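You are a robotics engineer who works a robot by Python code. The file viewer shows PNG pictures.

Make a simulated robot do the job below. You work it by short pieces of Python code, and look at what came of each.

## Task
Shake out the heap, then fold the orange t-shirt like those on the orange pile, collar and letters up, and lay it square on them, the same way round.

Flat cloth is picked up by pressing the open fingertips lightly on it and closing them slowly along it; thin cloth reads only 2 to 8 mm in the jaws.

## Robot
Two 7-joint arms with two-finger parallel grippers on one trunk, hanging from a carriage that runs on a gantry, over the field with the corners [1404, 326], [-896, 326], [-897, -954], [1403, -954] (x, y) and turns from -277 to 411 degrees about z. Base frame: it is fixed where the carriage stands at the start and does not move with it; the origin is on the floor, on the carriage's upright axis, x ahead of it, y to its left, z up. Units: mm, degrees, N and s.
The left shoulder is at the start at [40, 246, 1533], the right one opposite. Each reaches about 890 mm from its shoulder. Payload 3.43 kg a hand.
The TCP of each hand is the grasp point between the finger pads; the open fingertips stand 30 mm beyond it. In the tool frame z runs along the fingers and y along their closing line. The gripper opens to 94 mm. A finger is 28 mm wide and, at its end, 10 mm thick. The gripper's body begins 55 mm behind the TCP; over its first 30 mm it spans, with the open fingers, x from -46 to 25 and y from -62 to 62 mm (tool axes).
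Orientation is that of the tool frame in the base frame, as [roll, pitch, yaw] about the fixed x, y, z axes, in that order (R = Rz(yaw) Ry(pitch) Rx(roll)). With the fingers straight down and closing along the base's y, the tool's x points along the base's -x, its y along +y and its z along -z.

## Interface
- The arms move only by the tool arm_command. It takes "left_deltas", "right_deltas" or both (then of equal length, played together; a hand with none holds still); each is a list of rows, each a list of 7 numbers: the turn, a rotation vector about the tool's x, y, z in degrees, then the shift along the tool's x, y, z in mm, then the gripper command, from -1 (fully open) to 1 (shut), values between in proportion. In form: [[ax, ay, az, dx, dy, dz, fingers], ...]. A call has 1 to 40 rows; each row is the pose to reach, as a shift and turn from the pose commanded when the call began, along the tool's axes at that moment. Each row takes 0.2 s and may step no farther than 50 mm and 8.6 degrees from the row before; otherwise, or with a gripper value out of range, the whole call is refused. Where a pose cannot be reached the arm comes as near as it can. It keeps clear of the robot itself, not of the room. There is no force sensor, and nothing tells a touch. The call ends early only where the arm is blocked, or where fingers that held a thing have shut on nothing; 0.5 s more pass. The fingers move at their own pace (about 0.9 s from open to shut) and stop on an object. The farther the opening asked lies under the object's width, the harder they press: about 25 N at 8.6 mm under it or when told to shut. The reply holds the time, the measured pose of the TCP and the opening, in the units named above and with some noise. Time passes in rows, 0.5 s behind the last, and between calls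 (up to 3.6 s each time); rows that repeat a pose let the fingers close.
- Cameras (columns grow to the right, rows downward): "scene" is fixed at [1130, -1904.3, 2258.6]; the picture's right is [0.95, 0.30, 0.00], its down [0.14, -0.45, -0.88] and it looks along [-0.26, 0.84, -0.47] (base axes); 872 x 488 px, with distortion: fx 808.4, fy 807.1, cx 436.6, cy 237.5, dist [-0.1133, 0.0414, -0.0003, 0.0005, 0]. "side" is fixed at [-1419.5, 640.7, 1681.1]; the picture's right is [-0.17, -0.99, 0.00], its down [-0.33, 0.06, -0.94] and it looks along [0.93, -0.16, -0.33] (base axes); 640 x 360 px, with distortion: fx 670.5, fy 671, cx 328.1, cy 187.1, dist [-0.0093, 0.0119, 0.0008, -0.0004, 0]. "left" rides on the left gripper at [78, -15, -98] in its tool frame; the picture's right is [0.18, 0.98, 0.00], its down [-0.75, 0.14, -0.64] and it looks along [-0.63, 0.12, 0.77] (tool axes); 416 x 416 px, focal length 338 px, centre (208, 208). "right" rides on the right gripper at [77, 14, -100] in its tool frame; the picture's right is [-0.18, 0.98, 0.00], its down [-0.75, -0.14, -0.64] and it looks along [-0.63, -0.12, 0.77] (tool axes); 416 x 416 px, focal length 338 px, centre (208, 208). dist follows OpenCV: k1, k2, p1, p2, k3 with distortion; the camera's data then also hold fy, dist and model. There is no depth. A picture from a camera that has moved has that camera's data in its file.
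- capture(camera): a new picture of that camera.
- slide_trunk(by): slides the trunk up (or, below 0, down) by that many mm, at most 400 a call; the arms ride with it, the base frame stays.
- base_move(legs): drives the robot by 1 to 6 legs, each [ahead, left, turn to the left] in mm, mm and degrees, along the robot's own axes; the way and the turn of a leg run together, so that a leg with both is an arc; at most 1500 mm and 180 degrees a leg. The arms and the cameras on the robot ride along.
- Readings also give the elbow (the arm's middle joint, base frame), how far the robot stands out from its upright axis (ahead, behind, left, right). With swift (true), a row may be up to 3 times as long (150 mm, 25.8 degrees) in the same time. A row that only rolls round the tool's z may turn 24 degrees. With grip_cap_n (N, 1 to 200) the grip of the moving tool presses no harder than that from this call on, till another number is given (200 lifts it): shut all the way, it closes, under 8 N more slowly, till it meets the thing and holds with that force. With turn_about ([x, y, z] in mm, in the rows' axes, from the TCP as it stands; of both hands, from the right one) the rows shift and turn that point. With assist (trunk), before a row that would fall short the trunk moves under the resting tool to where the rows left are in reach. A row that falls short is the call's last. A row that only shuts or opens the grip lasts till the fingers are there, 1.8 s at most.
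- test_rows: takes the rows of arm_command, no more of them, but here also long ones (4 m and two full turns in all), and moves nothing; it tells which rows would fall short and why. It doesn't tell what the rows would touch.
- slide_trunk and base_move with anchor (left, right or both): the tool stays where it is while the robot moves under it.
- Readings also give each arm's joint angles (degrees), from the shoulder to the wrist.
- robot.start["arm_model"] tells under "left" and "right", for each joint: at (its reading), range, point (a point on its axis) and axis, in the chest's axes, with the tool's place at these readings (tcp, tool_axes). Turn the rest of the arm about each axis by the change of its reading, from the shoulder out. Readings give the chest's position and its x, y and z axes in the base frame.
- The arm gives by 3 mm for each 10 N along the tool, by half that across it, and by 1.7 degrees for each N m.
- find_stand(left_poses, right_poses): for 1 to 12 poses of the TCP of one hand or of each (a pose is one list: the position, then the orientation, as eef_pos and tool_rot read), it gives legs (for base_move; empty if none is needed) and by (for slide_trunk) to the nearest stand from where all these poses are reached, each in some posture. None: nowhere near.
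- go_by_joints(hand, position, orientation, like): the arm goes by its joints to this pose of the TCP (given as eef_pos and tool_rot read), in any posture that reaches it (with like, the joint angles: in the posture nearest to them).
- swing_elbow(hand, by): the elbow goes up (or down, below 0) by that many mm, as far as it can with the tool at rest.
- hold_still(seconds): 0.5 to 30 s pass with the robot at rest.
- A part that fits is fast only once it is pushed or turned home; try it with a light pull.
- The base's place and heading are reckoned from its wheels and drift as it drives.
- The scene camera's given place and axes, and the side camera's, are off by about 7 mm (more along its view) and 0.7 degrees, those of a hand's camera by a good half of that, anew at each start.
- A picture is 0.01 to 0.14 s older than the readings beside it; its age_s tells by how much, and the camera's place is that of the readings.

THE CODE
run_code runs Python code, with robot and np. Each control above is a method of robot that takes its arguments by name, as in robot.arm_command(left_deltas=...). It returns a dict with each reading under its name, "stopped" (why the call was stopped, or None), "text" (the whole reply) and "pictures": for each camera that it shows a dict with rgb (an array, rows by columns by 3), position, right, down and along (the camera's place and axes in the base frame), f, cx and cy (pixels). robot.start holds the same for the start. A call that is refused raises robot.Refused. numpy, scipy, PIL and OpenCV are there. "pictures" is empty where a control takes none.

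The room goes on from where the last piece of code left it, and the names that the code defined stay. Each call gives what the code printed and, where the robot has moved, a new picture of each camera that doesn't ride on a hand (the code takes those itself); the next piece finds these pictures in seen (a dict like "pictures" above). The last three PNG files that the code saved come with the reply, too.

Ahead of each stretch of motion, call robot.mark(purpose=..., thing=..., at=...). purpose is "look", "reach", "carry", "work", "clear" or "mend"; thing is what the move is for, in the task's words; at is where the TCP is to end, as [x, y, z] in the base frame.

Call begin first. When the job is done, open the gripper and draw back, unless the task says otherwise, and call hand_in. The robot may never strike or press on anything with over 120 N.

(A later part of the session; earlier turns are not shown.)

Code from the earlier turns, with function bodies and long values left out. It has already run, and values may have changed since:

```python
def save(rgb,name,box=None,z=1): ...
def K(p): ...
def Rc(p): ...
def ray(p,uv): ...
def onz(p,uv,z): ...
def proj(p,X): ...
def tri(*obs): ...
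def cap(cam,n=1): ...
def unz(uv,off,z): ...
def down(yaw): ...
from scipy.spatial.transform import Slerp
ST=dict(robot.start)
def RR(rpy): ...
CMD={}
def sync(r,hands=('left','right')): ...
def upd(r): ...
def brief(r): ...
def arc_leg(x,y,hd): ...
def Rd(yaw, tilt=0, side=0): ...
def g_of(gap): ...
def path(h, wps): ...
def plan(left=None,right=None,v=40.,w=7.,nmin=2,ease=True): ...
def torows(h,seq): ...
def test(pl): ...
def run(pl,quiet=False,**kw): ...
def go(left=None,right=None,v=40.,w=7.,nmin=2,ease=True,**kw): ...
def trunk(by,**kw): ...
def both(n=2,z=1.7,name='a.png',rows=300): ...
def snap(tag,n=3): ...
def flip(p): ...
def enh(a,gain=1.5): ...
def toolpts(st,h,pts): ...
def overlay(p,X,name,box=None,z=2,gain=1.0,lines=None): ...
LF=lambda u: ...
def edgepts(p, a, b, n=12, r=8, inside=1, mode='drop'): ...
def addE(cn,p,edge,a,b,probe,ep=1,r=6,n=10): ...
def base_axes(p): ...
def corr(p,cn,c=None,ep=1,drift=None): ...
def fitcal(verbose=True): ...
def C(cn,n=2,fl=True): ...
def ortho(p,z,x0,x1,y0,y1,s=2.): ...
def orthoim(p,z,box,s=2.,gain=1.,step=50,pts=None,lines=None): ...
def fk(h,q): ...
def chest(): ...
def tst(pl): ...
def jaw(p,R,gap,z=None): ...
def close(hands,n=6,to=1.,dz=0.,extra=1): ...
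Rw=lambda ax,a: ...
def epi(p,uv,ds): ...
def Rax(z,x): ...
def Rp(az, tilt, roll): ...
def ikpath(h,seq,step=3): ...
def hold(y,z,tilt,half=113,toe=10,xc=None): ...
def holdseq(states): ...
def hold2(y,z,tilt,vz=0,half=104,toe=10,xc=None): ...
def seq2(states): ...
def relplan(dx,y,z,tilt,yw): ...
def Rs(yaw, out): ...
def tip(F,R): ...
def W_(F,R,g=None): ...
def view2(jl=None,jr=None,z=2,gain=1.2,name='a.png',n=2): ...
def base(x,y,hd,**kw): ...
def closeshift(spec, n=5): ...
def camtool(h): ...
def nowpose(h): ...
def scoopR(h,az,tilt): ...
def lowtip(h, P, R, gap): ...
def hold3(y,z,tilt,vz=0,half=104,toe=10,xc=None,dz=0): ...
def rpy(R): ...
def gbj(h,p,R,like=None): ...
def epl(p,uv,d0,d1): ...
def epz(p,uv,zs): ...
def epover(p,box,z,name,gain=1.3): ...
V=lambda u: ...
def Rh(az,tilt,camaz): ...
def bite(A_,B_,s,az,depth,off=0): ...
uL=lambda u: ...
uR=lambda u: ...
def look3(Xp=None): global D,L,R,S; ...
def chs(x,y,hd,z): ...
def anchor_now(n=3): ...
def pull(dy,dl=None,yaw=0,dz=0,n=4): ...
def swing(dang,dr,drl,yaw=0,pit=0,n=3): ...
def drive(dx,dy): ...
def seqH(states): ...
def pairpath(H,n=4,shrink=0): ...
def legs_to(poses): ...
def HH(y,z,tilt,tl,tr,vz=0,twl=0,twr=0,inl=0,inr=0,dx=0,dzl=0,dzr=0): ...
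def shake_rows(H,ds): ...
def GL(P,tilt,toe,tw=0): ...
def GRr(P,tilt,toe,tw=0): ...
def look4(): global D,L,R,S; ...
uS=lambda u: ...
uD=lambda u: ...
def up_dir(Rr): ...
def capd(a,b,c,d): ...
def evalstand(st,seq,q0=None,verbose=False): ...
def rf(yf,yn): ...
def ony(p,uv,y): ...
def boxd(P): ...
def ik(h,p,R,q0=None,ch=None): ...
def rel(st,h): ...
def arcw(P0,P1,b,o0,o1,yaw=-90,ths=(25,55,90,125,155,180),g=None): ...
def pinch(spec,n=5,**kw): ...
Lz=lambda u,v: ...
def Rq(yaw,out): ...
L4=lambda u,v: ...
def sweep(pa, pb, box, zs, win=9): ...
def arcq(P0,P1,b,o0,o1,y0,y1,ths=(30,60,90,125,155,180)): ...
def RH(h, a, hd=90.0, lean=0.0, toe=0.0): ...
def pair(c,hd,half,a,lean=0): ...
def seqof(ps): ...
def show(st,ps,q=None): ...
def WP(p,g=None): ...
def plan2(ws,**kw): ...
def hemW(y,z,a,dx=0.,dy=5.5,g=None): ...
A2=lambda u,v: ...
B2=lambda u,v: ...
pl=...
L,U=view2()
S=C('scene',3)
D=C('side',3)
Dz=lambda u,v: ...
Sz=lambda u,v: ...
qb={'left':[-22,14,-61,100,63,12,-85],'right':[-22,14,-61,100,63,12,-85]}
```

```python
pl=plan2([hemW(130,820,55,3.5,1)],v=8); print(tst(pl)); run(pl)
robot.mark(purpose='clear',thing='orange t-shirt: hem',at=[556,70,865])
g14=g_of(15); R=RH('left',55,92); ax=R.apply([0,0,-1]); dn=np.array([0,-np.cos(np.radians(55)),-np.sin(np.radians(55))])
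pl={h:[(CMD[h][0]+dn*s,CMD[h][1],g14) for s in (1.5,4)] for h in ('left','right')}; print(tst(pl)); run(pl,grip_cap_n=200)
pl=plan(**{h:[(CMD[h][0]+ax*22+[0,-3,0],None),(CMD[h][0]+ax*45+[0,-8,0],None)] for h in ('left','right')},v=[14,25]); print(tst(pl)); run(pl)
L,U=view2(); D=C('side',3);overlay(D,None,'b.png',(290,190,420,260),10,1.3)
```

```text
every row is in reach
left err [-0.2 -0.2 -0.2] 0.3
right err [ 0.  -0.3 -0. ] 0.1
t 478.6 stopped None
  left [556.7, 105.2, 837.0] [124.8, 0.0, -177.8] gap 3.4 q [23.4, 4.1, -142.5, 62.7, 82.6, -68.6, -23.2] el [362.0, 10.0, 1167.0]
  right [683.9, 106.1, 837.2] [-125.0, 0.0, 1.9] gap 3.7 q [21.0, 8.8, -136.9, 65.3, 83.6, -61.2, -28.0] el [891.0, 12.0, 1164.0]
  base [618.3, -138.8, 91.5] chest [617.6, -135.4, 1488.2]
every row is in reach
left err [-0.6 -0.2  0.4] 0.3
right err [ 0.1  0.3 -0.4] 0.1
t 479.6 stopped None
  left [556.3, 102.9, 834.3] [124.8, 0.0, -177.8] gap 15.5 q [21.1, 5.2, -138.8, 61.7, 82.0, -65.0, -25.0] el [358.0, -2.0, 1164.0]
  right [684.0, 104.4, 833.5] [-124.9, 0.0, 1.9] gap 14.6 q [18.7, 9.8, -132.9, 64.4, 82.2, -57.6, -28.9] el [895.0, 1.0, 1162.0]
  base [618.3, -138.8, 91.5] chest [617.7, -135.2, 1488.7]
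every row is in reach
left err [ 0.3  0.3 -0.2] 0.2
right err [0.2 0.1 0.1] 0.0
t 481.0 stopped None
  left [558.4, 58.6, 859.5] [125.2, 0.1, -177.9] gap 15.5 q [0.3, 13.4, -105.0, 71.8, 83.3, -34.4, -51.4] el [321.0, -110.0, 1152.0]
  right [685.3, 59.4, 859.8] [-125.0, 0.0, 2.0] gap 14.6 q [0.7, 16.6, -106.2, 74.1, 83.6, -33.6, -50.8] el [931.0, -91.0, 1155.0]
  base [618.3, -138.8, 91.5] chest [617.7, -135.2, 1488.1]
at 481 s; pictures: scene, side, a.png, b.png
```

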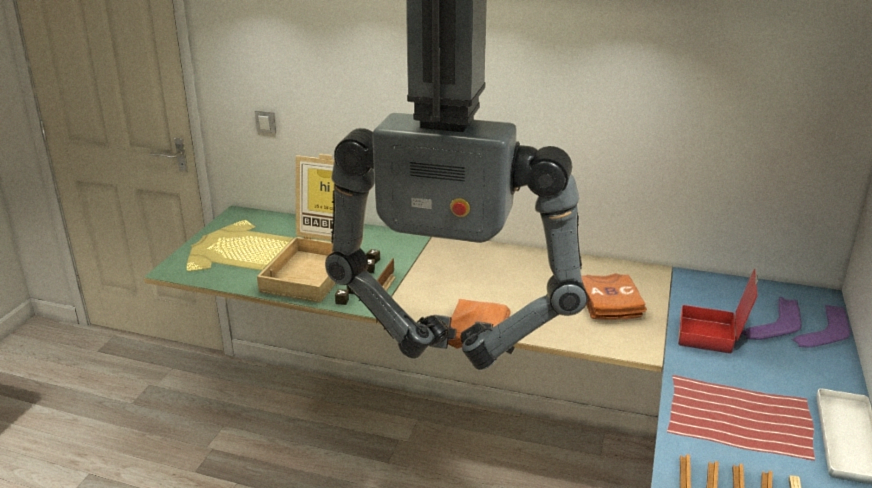

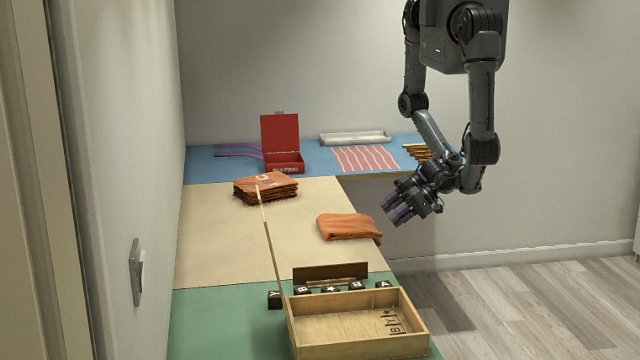

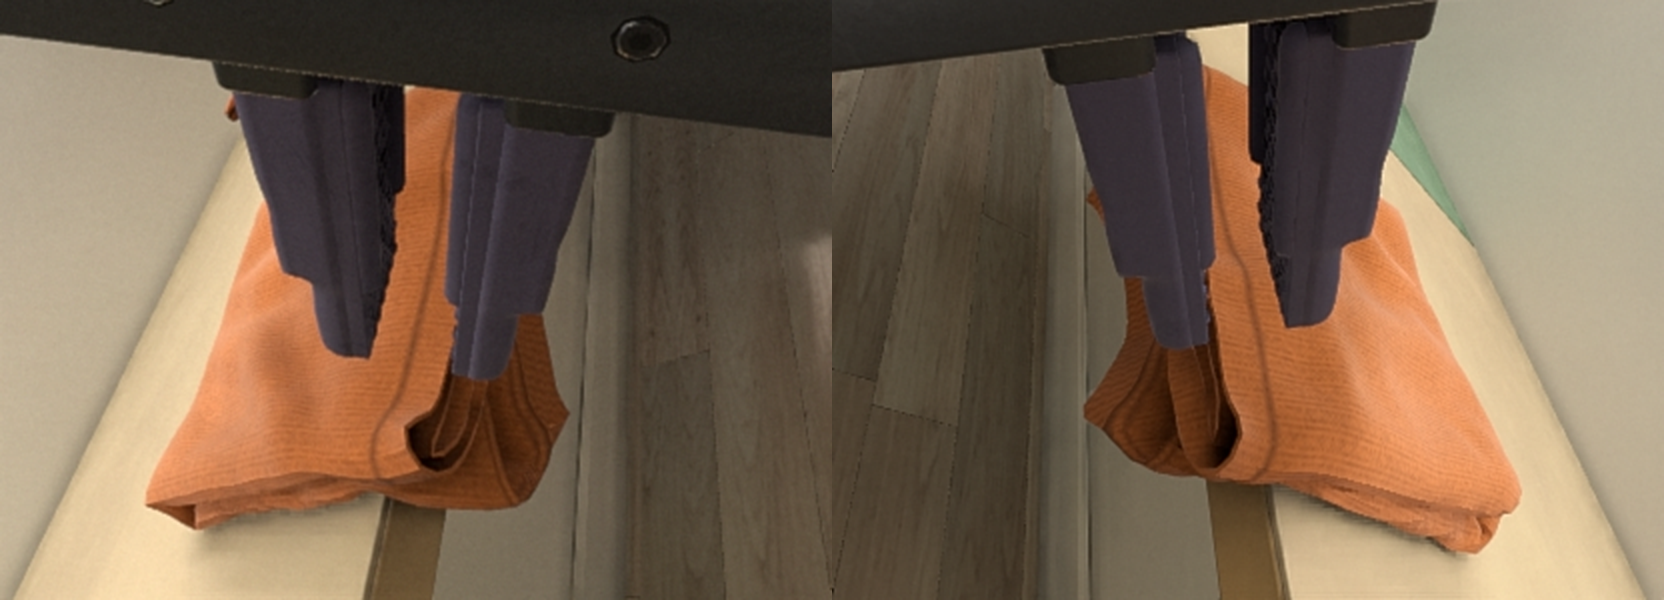

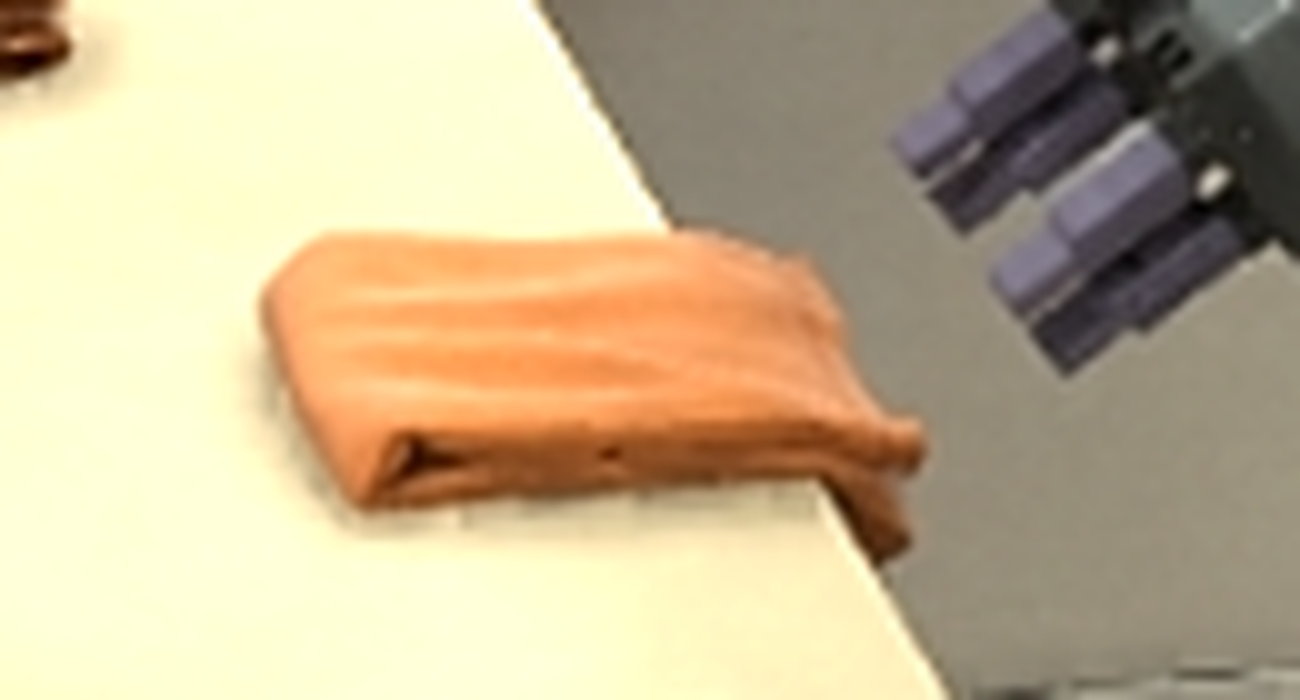

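```python
robot.mark(purpose='reach',thing='folded orange t-shirt: open end over the table edge',at=[556,119,795])
Dz=lambda u,v:unz((u,v),(290,190),10)
print('hem L',tri((L,A2(422,468)),(D,Dz(925,452))),'hem L top',tri((L,A2(407,428)),(D,Dz(918,420))))
print('sh L',tri((L,A2(522,503)),(D,Dz(910,540))),'neck L',tri((L,A2(569,413)),(U,B2(1088,197))))
print('fold L',tri((L,A2(194,528)),(D,Dz(362,507))),'fold R',onz(U,B2(1477,552),804))
base(619,-245,91.5,anchor='both'); trunk(-130,anchor='both')
gw=g_of(90)
def biteW(y,z,a,g=None,xl=556.,xr=683.):
    return {'left':W_((xl,y,z),RH('left',a,91),g),'right':W_((xr,y+0.5,z),RH('right',a,91),g)}
ws=[biteW(88,790,84,gw),biteW(147,786,85),biteW(148,806,85,1),biteW(152,840,72),biteW(165,885,55),biteW(190,950,35)]
pl=plan2(ws,v=45,w=8); print(len(pl['left']),tst(pl))
```

```text
hem L (array([537.7, 119.9, 809.9]), [1.2, 1.2]) hem L top (array([545.8, 120. , 817.3]), [0.5, 0.5])
sh L (array([541. , 122.6, 775.5]), [0.5, 0.5]) neck L (array([576.2, 129.8, 753. ]), [0.4, 0.4])
fold L (array([535.2, 307.7, 805.4]), [0.4, 0.4]) fold R [707.02023811 317.30991034 804.        ]
t 484.0 stopped None
  left [558.0, 58.0, 859.4] [125.2, 0.1, -177.8] gap 15.5 q [8.9, 14.8, -98.8, 72.4, 70.5, -38.6, -47.1] el [314.0, -164.0, 1156.0]
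  right [685.1, 59.4, 859.4] [-125.0, 0.0, 2.0] gap 14.6 q [9.6, 18.6, -100.2, 75.3, 70.4, -38.0, -46.0] el [941.0, -142.0, 1161.0]
  base [615.4, -242.5, 91.5] chest [618.9, -241.6, 1488.1]
t 486.5 stopped None
  left [557.9, 57.6, 859.9] [125.2, 0.1, -177.8] gap 15.5 q [3.4, 20.4, -89.1, 103.2, 83.9, -38.5, -80.8] el [282.0, -192.0, 1030.9]
  right [685.5, 59.0, 859.8] [-125.0, 0.0, 2.0] gap 14.6 q [5.0, 25.0, -91.6, 106.0, 83.7, -38.9, -78.3] el [978.0, -164.0, 1040.0]
  base [615.4, -242.6, 91.5] chest [618.9, -241.7, 1359.2]
16 left hand would fall short: row 15 (row 15: the arm would meet the other arm; short by 22.0 mm and 5.0 degrees; another posture of the arm reaches the last pose; with assist the robot looks for a place from which the rows are in reach)
right hand would fall short: row 15 (row 15: the arm would meet the other arm; short by 22.0 mm and 5.0 degrees; another posture of the arm reaches the last pose; with assist the robot looks for a place from which the rows are in reach)
at 486 s; pictures: scene, side
```

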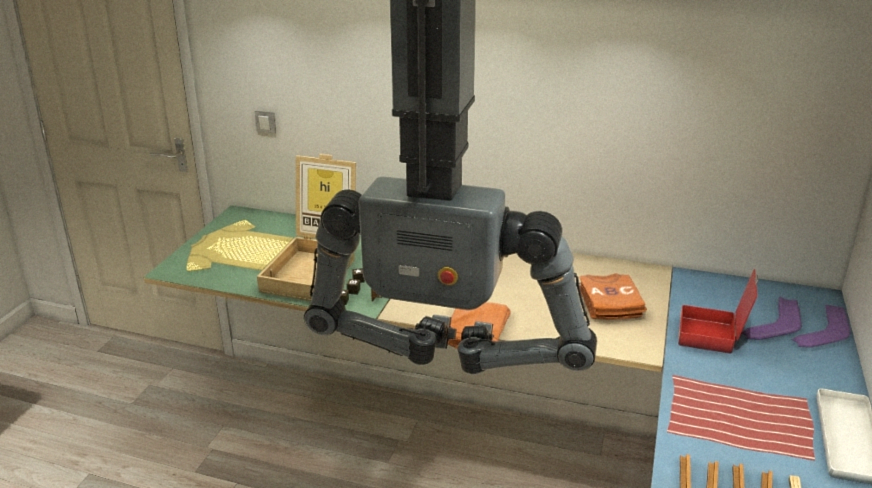

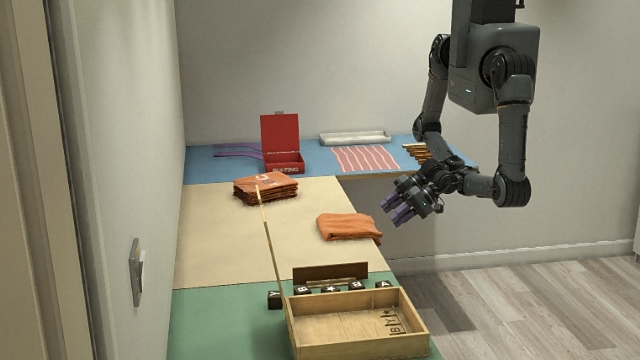

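```python
def relW(ah,dz,a,g=None,half=63.5,lean=0):
    cp,cR=chest(); hd=ST['robot x, y, heading'][2]
    c=cp+Rw('z',hd).apply([ah,0,dz]); return WP(pair(c,hd,half,a,lean),g)
def coarse(ws,step=1):
    # one row per waypoint, split in two
    out={}
    for h in ('left','right'):
        Ps,Rs_,Gs=path(h,[w[h] for w in ws]); n=len(Ps)-1; u=np.linspace(0,n,n*step+1)[1:]
        out[h]=[(np.array([np.interp(t,range(n+1),Ps[:,k]) for k in range(3)]),Slerp(range(n+1),Rs_)(t),float(np.interp(t,range(n+1),Gs))) for t in u]
    return out
pre=[biteW(88,790,84,gw),biteW(147,786,85),biteW(148,806,85,1),biteW(152,835,72),biteW(160,865,58)]
# chest y=-242,z=1359
for mid in ([(380,-520,35),(340,-535,10),(320,-470,3)],[(360,-520,35),(300,-540,10),(250,-470,3)],[(400,-490,40),(380,-480,20),(330,-460,3)]):
  for lay in ([(120,-470,0),(120,-505,0),(225,-553,-15),(262,-610,-32),(272,-655,-42)],):
    ws=pre+[relW(*m) for m in mid]+[relW(*m) for m in lay]
    print(mid,tst(coarse(ws,3))[:420]); print()
```

```text
[(380, -520, 35), (340, -535, 10), (320, -470, 3)] left hand would fall short: row 27, 39 (row 27: the arm would meet the robot's body; short by 44.0 mm and 1.0 degrees; another posture of the arm reaches the last pose; with assist the robot looks for a place from which the rows are in reach)
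right hand would fall short: row 27, 39 (row 27: the arm would meet the robot's body; short by 52.0 mm and 0.0 degrees; another posture of the arm reaches the last pose; with as

[(360, -520, 35), (300, -540, 10), (250, -470, 3)] left hand would fall short: row 27, 39 (row 27: the arm would meet the robot's body; short by 42.0 mm and 1.0 degrees; another posture of the arm reaches the last pose; with assist the robot looks for a place from which the rows are in reach)
right hand would fall short: row 26, 27, 39 (row 26: the arm would meet the robot's body; short by 17.0 mm and 0.0 degrees; another posture of the arm reaches the last pose; wit

[(400, -490, 40), (380, -480, 20), (330, -460, 3)] left hand would fall short: row 27, 39 (row 27: the arm would meet the robot's body; short by 46.0 mm and 1.0 degrees; another posture of the arm reaches the last pose; with assist the robot looks for a place from which the rows are in reach)
right hand would fall short: row 27, 39 (row 27: the arm would meet the robot's body; short by 58.0 mm and 0.0 degrees; another posture of the arm reaches the last pose; with as
at 486 s; pictures: scene, side
```

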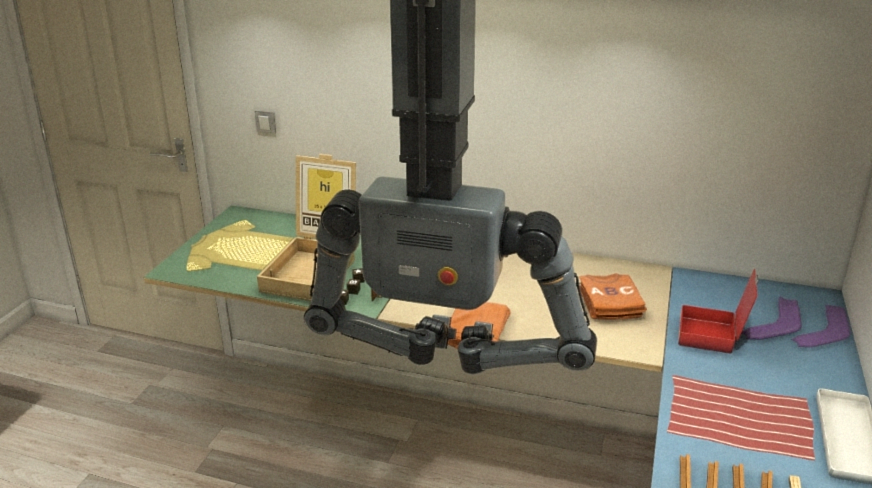

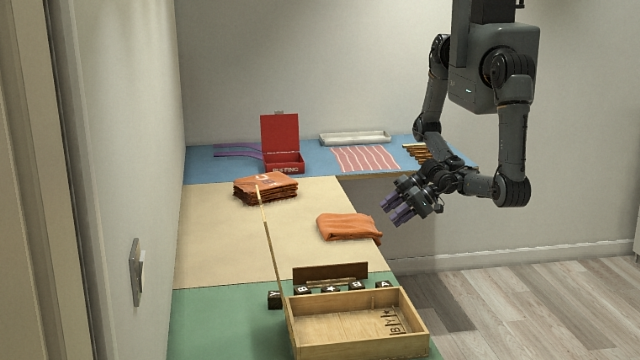

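```python
import re
mid=[(380,-520,35),(340,-535,10),(300,-480,0)]
def short(t): 
    return 'OK' if 'every row' in t else ' | '.join(re.findall(r'(left|right) hand would fall short: (row [\d, ]+)\(row \d+: ([^;]*); short by ([\d.]+ mm and [\d.]+)',t) and [' '.join(x) for x in re.findall(r'(left|right) hand would fall short: (row [\d, ]+)\(row \d+: ([^;]*); short by ([\d.]+ mm and [\d.]+)',t)] or [t[:200]])
for ah in (100,130,160,190):
  for dzt in (0,35):
    for af in (-42,-32):
        lay=[(ah,-485+dzt,-3),(ah,-507+dzt,-3),(ah+107,-553+dzt,af*.35),(ah+140,-605+dzt,af*.75),(ah+148,-652+dzt,af)]
        ws=pre+[relW(*m) for m in mid]+[relW(*m) for m in lay]
        print(ah,dzt,af,short(tst(coarse(ws,3))))
```

```text
100 0 -42 left row 39  the arm would meet the robot's body 4.0 mm and 1.0 | right row 39  the arm would meet the robot's body 3.0 mm and 1.0
100 0 -32 OK
100 35 -42 left row 27, 28, 29, 30, 36, 37, 38, 39  the arm would meet the robot's body 67.0 mm and 0.0 | right row 26, 27, 28, 29, 30, 36, 37, 38, 39  the arm would meet the robot's body 19.0 mm and 0.0
100 35 -32 left row 27, 28, 29, 30  the arm would meet the robot's body 67.0 mm and 0.0 | right row 26, 27, 28, 29, 30  the arm would meet the robot's body 19.0 mm and 0.0
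130 0 -42 left row 39  the arm would meet the robot's body 16.0 mm and 3.0 | right row 39  the arm would meet the robot's body 15.0 mm and 3.0
130 0 -32 OK
130 35 -42 left row 27, 28, 29, 35, 36, 37, 38, 39  the arm would meet the robot's body 38.0 mm and 0.0 | right row 27, 28, 29, 30, 35, 36, 37, 38, 39  the arm would meet the robot's body 57.0 mm and 0.0
130 35 -32 left row 27, 28, 29  the arm would meet the robot's body 38.0 mm and 0.0 | right row 27, 28, 29, 30  the arm would meet the robot's body 57.0 mm and 0.0
160 0 -42 left row 38, 39  the arm would meet the robot's body 12.0 mm and 2.0 | right row 38, 39  the arm would meet the robot's body 14.0 mm and 3.0
160 0 -32 left row 39  the arm would meet the robot's body 8.0 mm and 1.0 | right row 39  the arm would meet the robot's body 13.0 mm and 2.0
160 35 -42 left row 27, 35, 36, 37, 38, 39  the arm would meet the robot's body 34.0 mm and 1.0 | right row 27, 35, 36, 37, 38, 39  the arm would meet the robot's body 34.0 mm and 1.0
160 35 -32 left row 27  the arm would meet the robot's body 34.0 mm and 1.0 | right row 27  the arm would meet the robot's body 34.0 mm and 1.0
190 0 -42 left row 37, 38, 39  the arm would meet the robot's body 9.0 mm and 2.0 | right row 37, 38, 39  the arm would meet the robot's body 8.0 mm and 2.0
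190 0 -32 left row 38, 39  the arm would meet the robot's body 7.0 mm and 1.0 | right row 38, 39  the arm would meet the robot's body 10.0 mm and 2.0
190 35 -42 left row 35, 36, 37, 38, 39  joint 6 at its end (1 is at the shoulder) 11.0 mm and 3.0 | right row 35, 36, 37, 38, 39  joint 6 at its end (1 is at the shoulder) 11.0 mm and 3.0
190 35 -32 left row 39  the arm would meet the robot's body 3.0 mm and 0.0
at 486 s; pictures: scene, side
```

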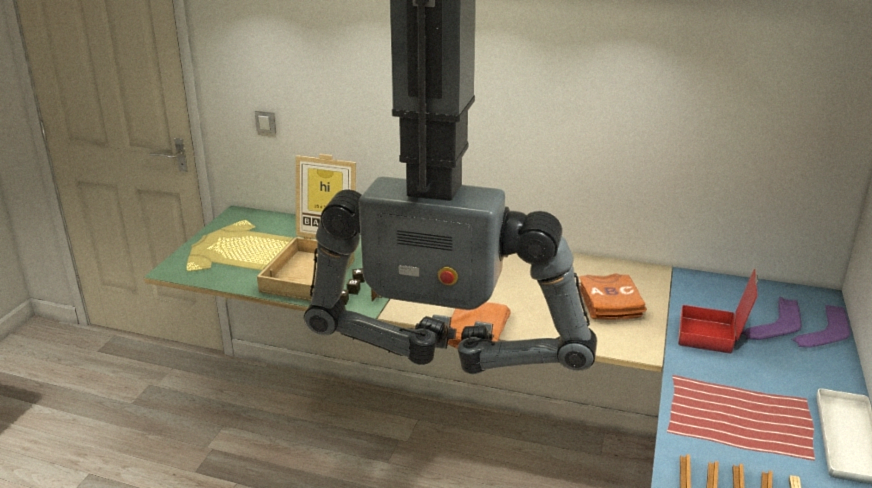

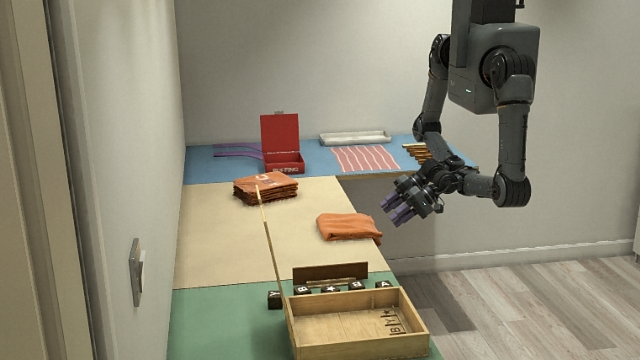

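```python
pl=plan2([biteW(88,789,84,-1)],v=30,w=8); print(tst(pl)); run(pl)
L=C('left',2);U=C('right',2);D=C('side',3)
jl=jaw(tip((556,149.5,789),RH('left',85,91)),RH('left',85,91),94); jr=jaw(tip((683,150,789),RH('right',85,91)),RH('right',85,91),94)
a=overlay(L,None,'a.png',(0,116,416,416),2,1.4,lines=[jl]);b=overlay(U,None,'a.png',(0,116,416,416),2,1.4,lines=[jr]);save(np.hstack([np.array(a),np.array(b)]),'a.png')
overlay(D,None,'b.png',(300,190,430,280),10,1.3,lines=[jl,jr])
```

```text
every row is in reach
left err [-0.1  0.1 -0.6] 0.2
right err [-0.7  0.1 -0.9] 0.3
t 488.1 stopped None
  left [556.4, 58.3, 791.5] [95.8, 0.1, -179.0] gap 93.9 q [-7.8, 7.1, -75.2, 62.5, 77.3, 8.9, -56.2] el [361.0, -248.0, 1020.0]
  right [682.8, 58.8, 791.2] [-95.8, -0.2, 1.0] gap 93.6 q [-6.5, 9.2, -78.6, 62.8, 80.9, 5.3, -54.1] el [888.0, -226.0, 1020.0]
  base [615.4, -242.6, 91.5] chest [618.9, -241.7, 1358.1]
at 488 s; pictures: scene, side, a.png, b.png
```

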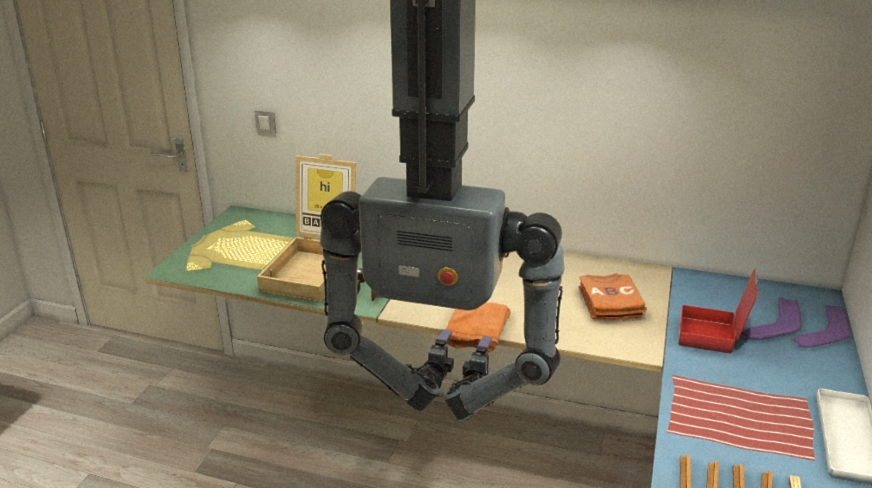

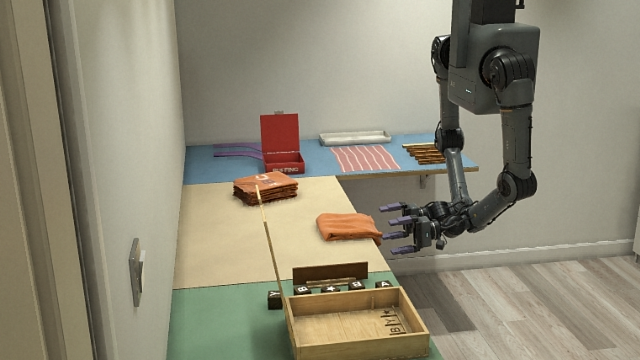

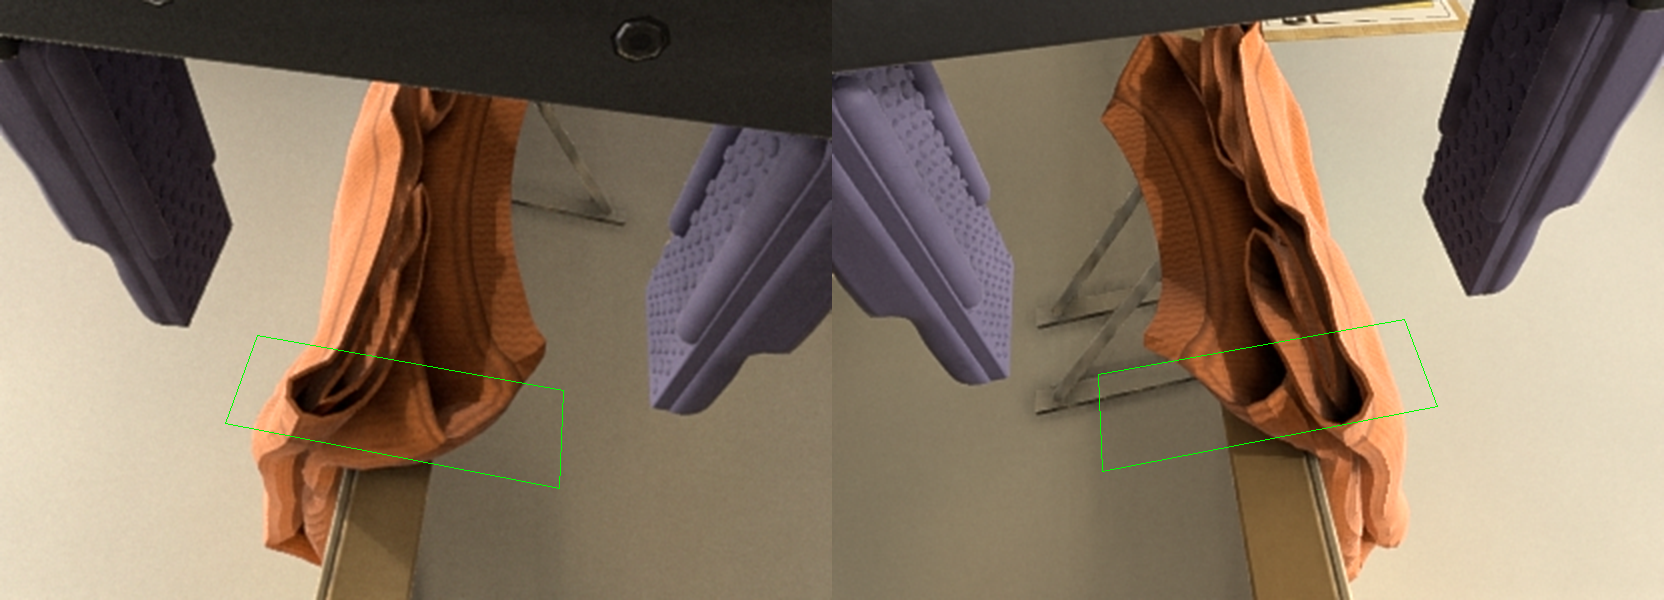

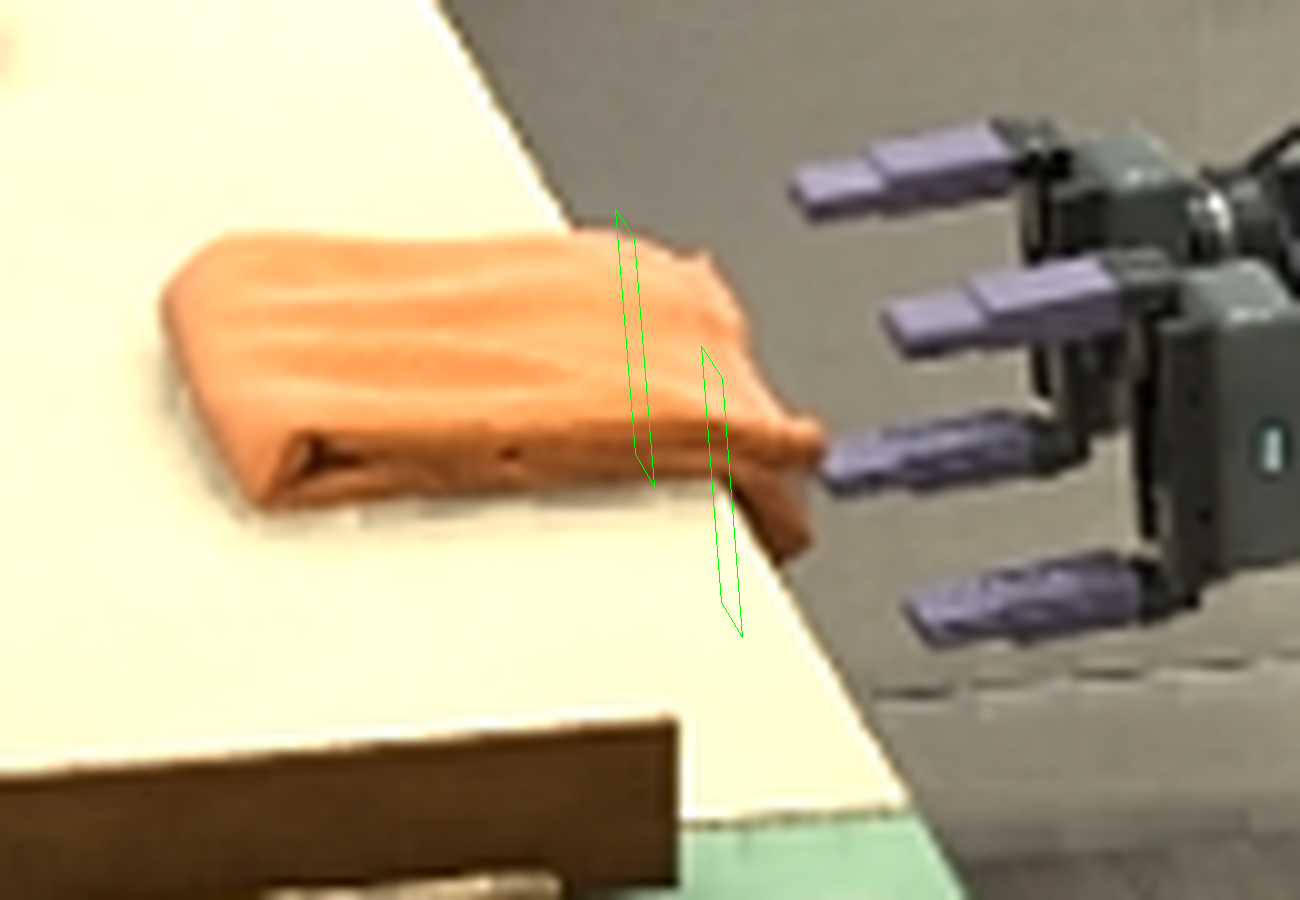

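```python
for nm,p,uv in [('L top',L,A2(322,595)),('L top',L,A2(350,470)),('L bot',L,A2(409,595)),('L bot',L,A2(430,470)),('R top',U,B2(1345,595)),('R top',U,B2(1312,460)),('R bot',U,B2(1250,595)),('R bot',U,B2(1228,440))]:
    o,v=ray(p,uv); print(nm,(o+v*(154.3-o[1])/v[1]).round(1))
print('neck L',tri((L,A2(545,345)),(U,B2(1102,120))),'neck R',tri((U,B2(1144,338)),(D,unz((700,480),(300,190),10))))
def rowsof(ws): return {h:[w[h] for w in ws] for h in ('left','right')}
kw=dict(xl=554.,xr=684.)
ws=[biteW(y,z,85,g_of(gp_) if gp_ else 1.,**kw) for y,z,gp_ in [(105,792,94),(135,795,94),(158,796,94),(168,797,94),(168,802,94),(162,809,94),(155,815,94),(152,821,90),(151,821,68),(150,815,40),(149.5,808,14),(149.5,806.5,0)]]
bitepl=rowsof(ws); print(tst(bitepl))
```

```text
L top [507.1 154.3 798.1]
L top [537.5 154.3 798.5]
L bot [511.3 154.3 776.7]
L bot [542.2 154.3 776.6]
R top [736.1 154.3 797.9]
R top [703.5 154.3 797.8]
R bot [731.6 154.3 775.1]
R bot [693.1 154.3 776. ]
neck L (array([576.2, 131.9, 751.3]), [0.3, 0.3]) neck R (array([662.5, 134.3, 752.8]), [6.6, 6.6])
every row is in reach
at 488 s; pictures: scene, side
```

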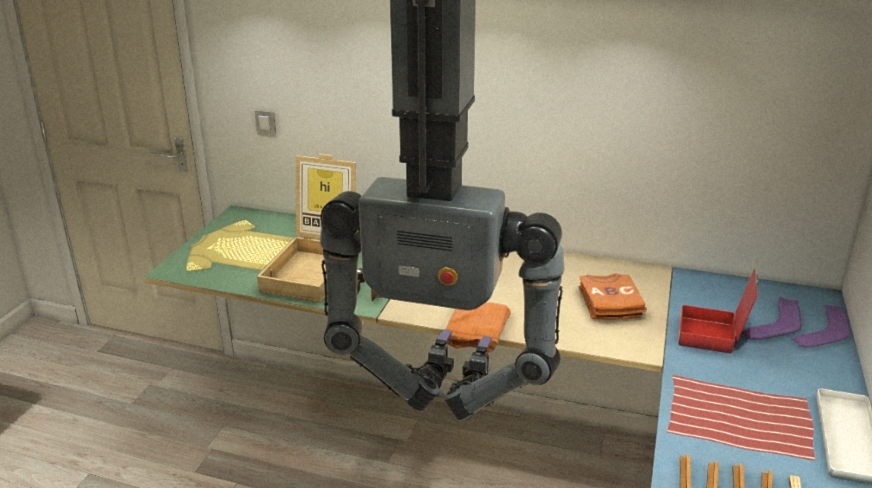

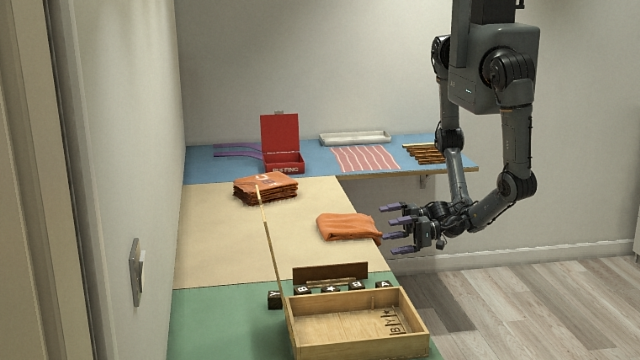

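```python
ws=[biteW(y,z,85,g_of(gp_) if gp_ else 1.,**kw) for y,z,gp_ in [(105,790,94),(135,791,94),(158,792,94),(167,795,94),(168,801,94),(162,808,94),(155,814,94),(152,820,88),(151,822,72),(150.5,822,62)]]
pl=rowsof(ws); print(tst(pl)); run(pl)
L,U=view2(gain=1.4); D=C('side',3); overlay(D,None,'b.png',(300,190,430,280),10,1.3)
```

```text
every row is in reach
left err [ 0.2  0.7 -0.5] 0.3
right err [-0.8  0.5 -0.2] 0.2
t 490.6 stopped None
  left [554.7, 121.3, 824.1] [95.0, 0.3, -179.0] gap 62.0 q [-6.1, 9.0, -67.3, 72.2, 68.1, 8.1, -64.4] el [348.0, -234.0, 1020.0]
  right [683.7, 121.6, 824.4] [-95.2, 0.0, 0.9] gap 61.7 q [-6.8, 11.5, -67.2, 74.3, 69.3, 7.1, -63.8] el [904.0, -221.0, 1020.9]
  base [615.4, -242.6, 91.5] chest [618.8, -241.8, 1358.1]
at 491 s; pictures: scene, side, a.png, b.png
```

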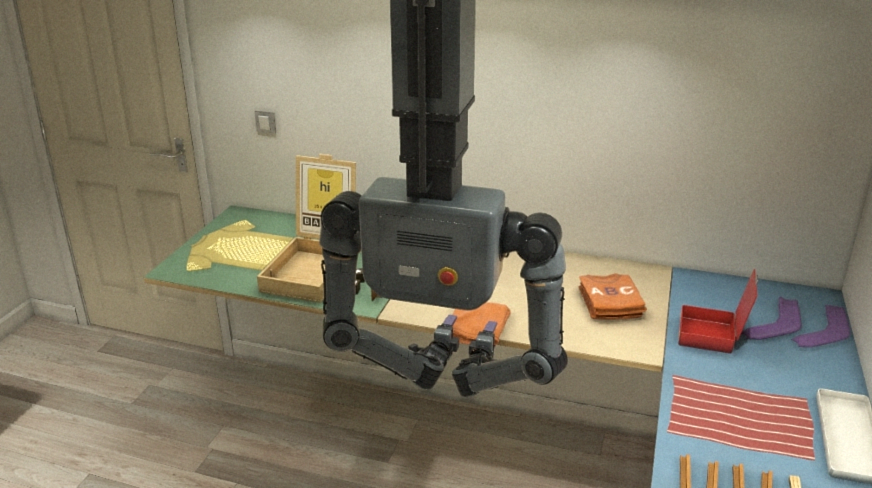

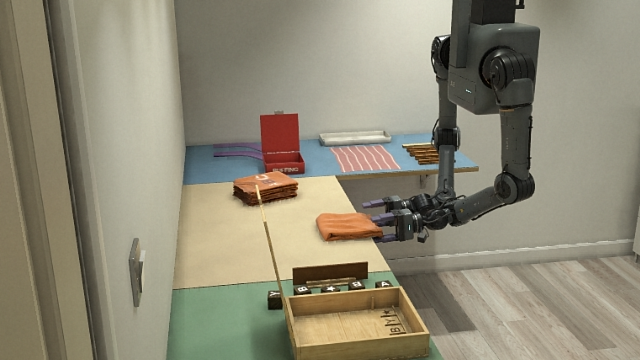

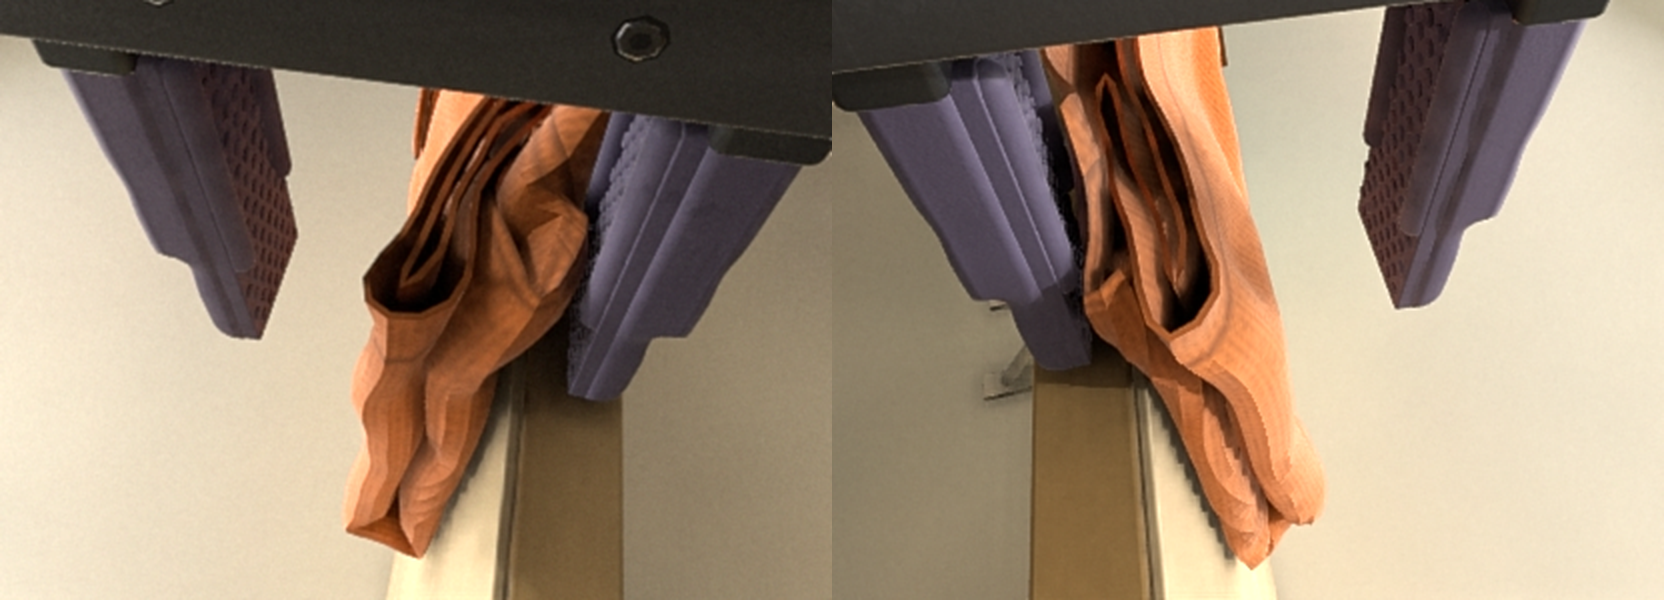

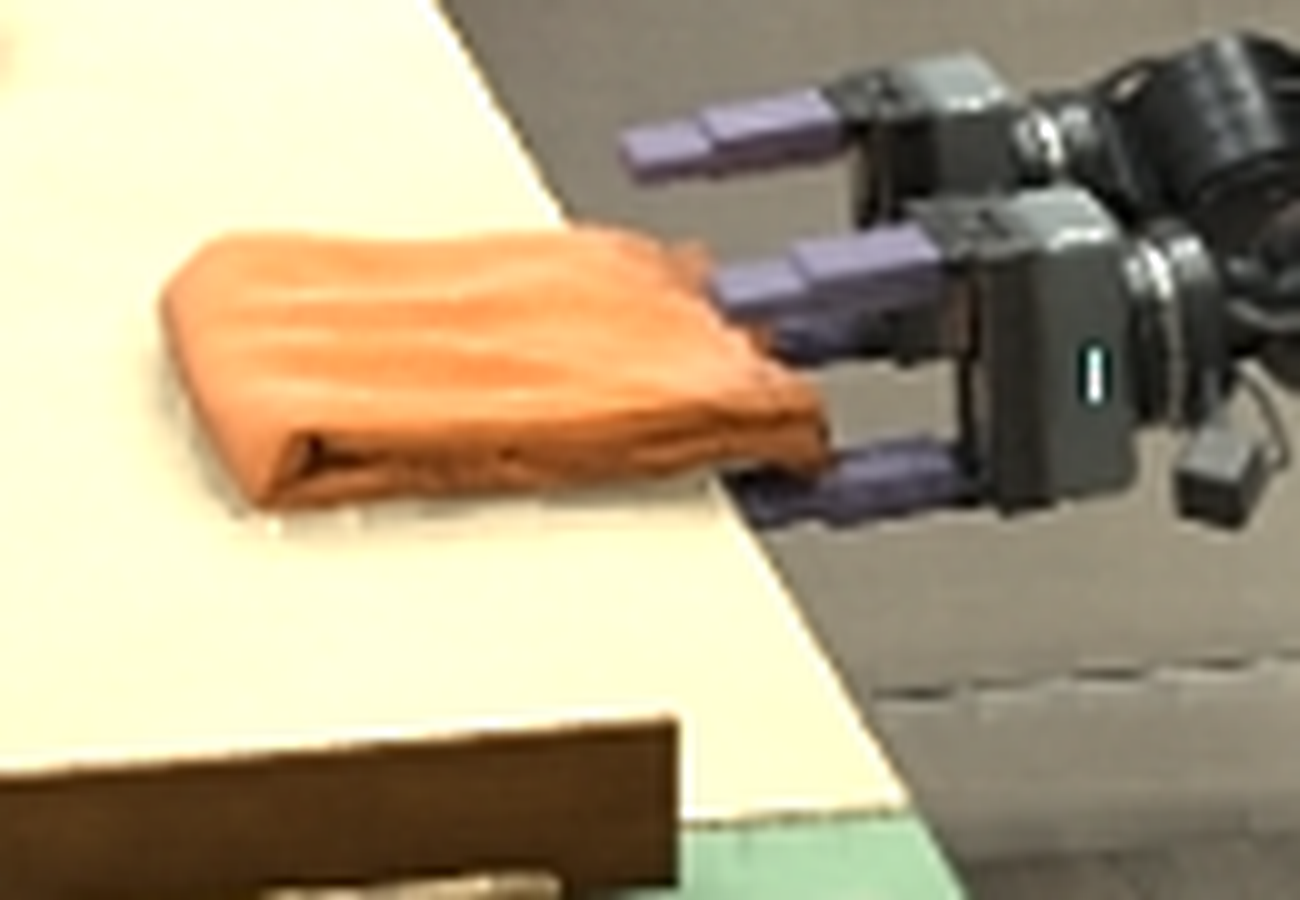

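```python
L=C('left',4);U=C('right',4)
overlay(L,None,'a.png',(160,150,340,340),6,1.9);overlay(U,None,'b.png',(70,120,250,320),6,1.9)
S=C('scene',4);overlay(S,None,'c.png',(430,290,520,370),12,1.3)
```

```text
at 491 s; pictures: a.png, b.png, c.png
```

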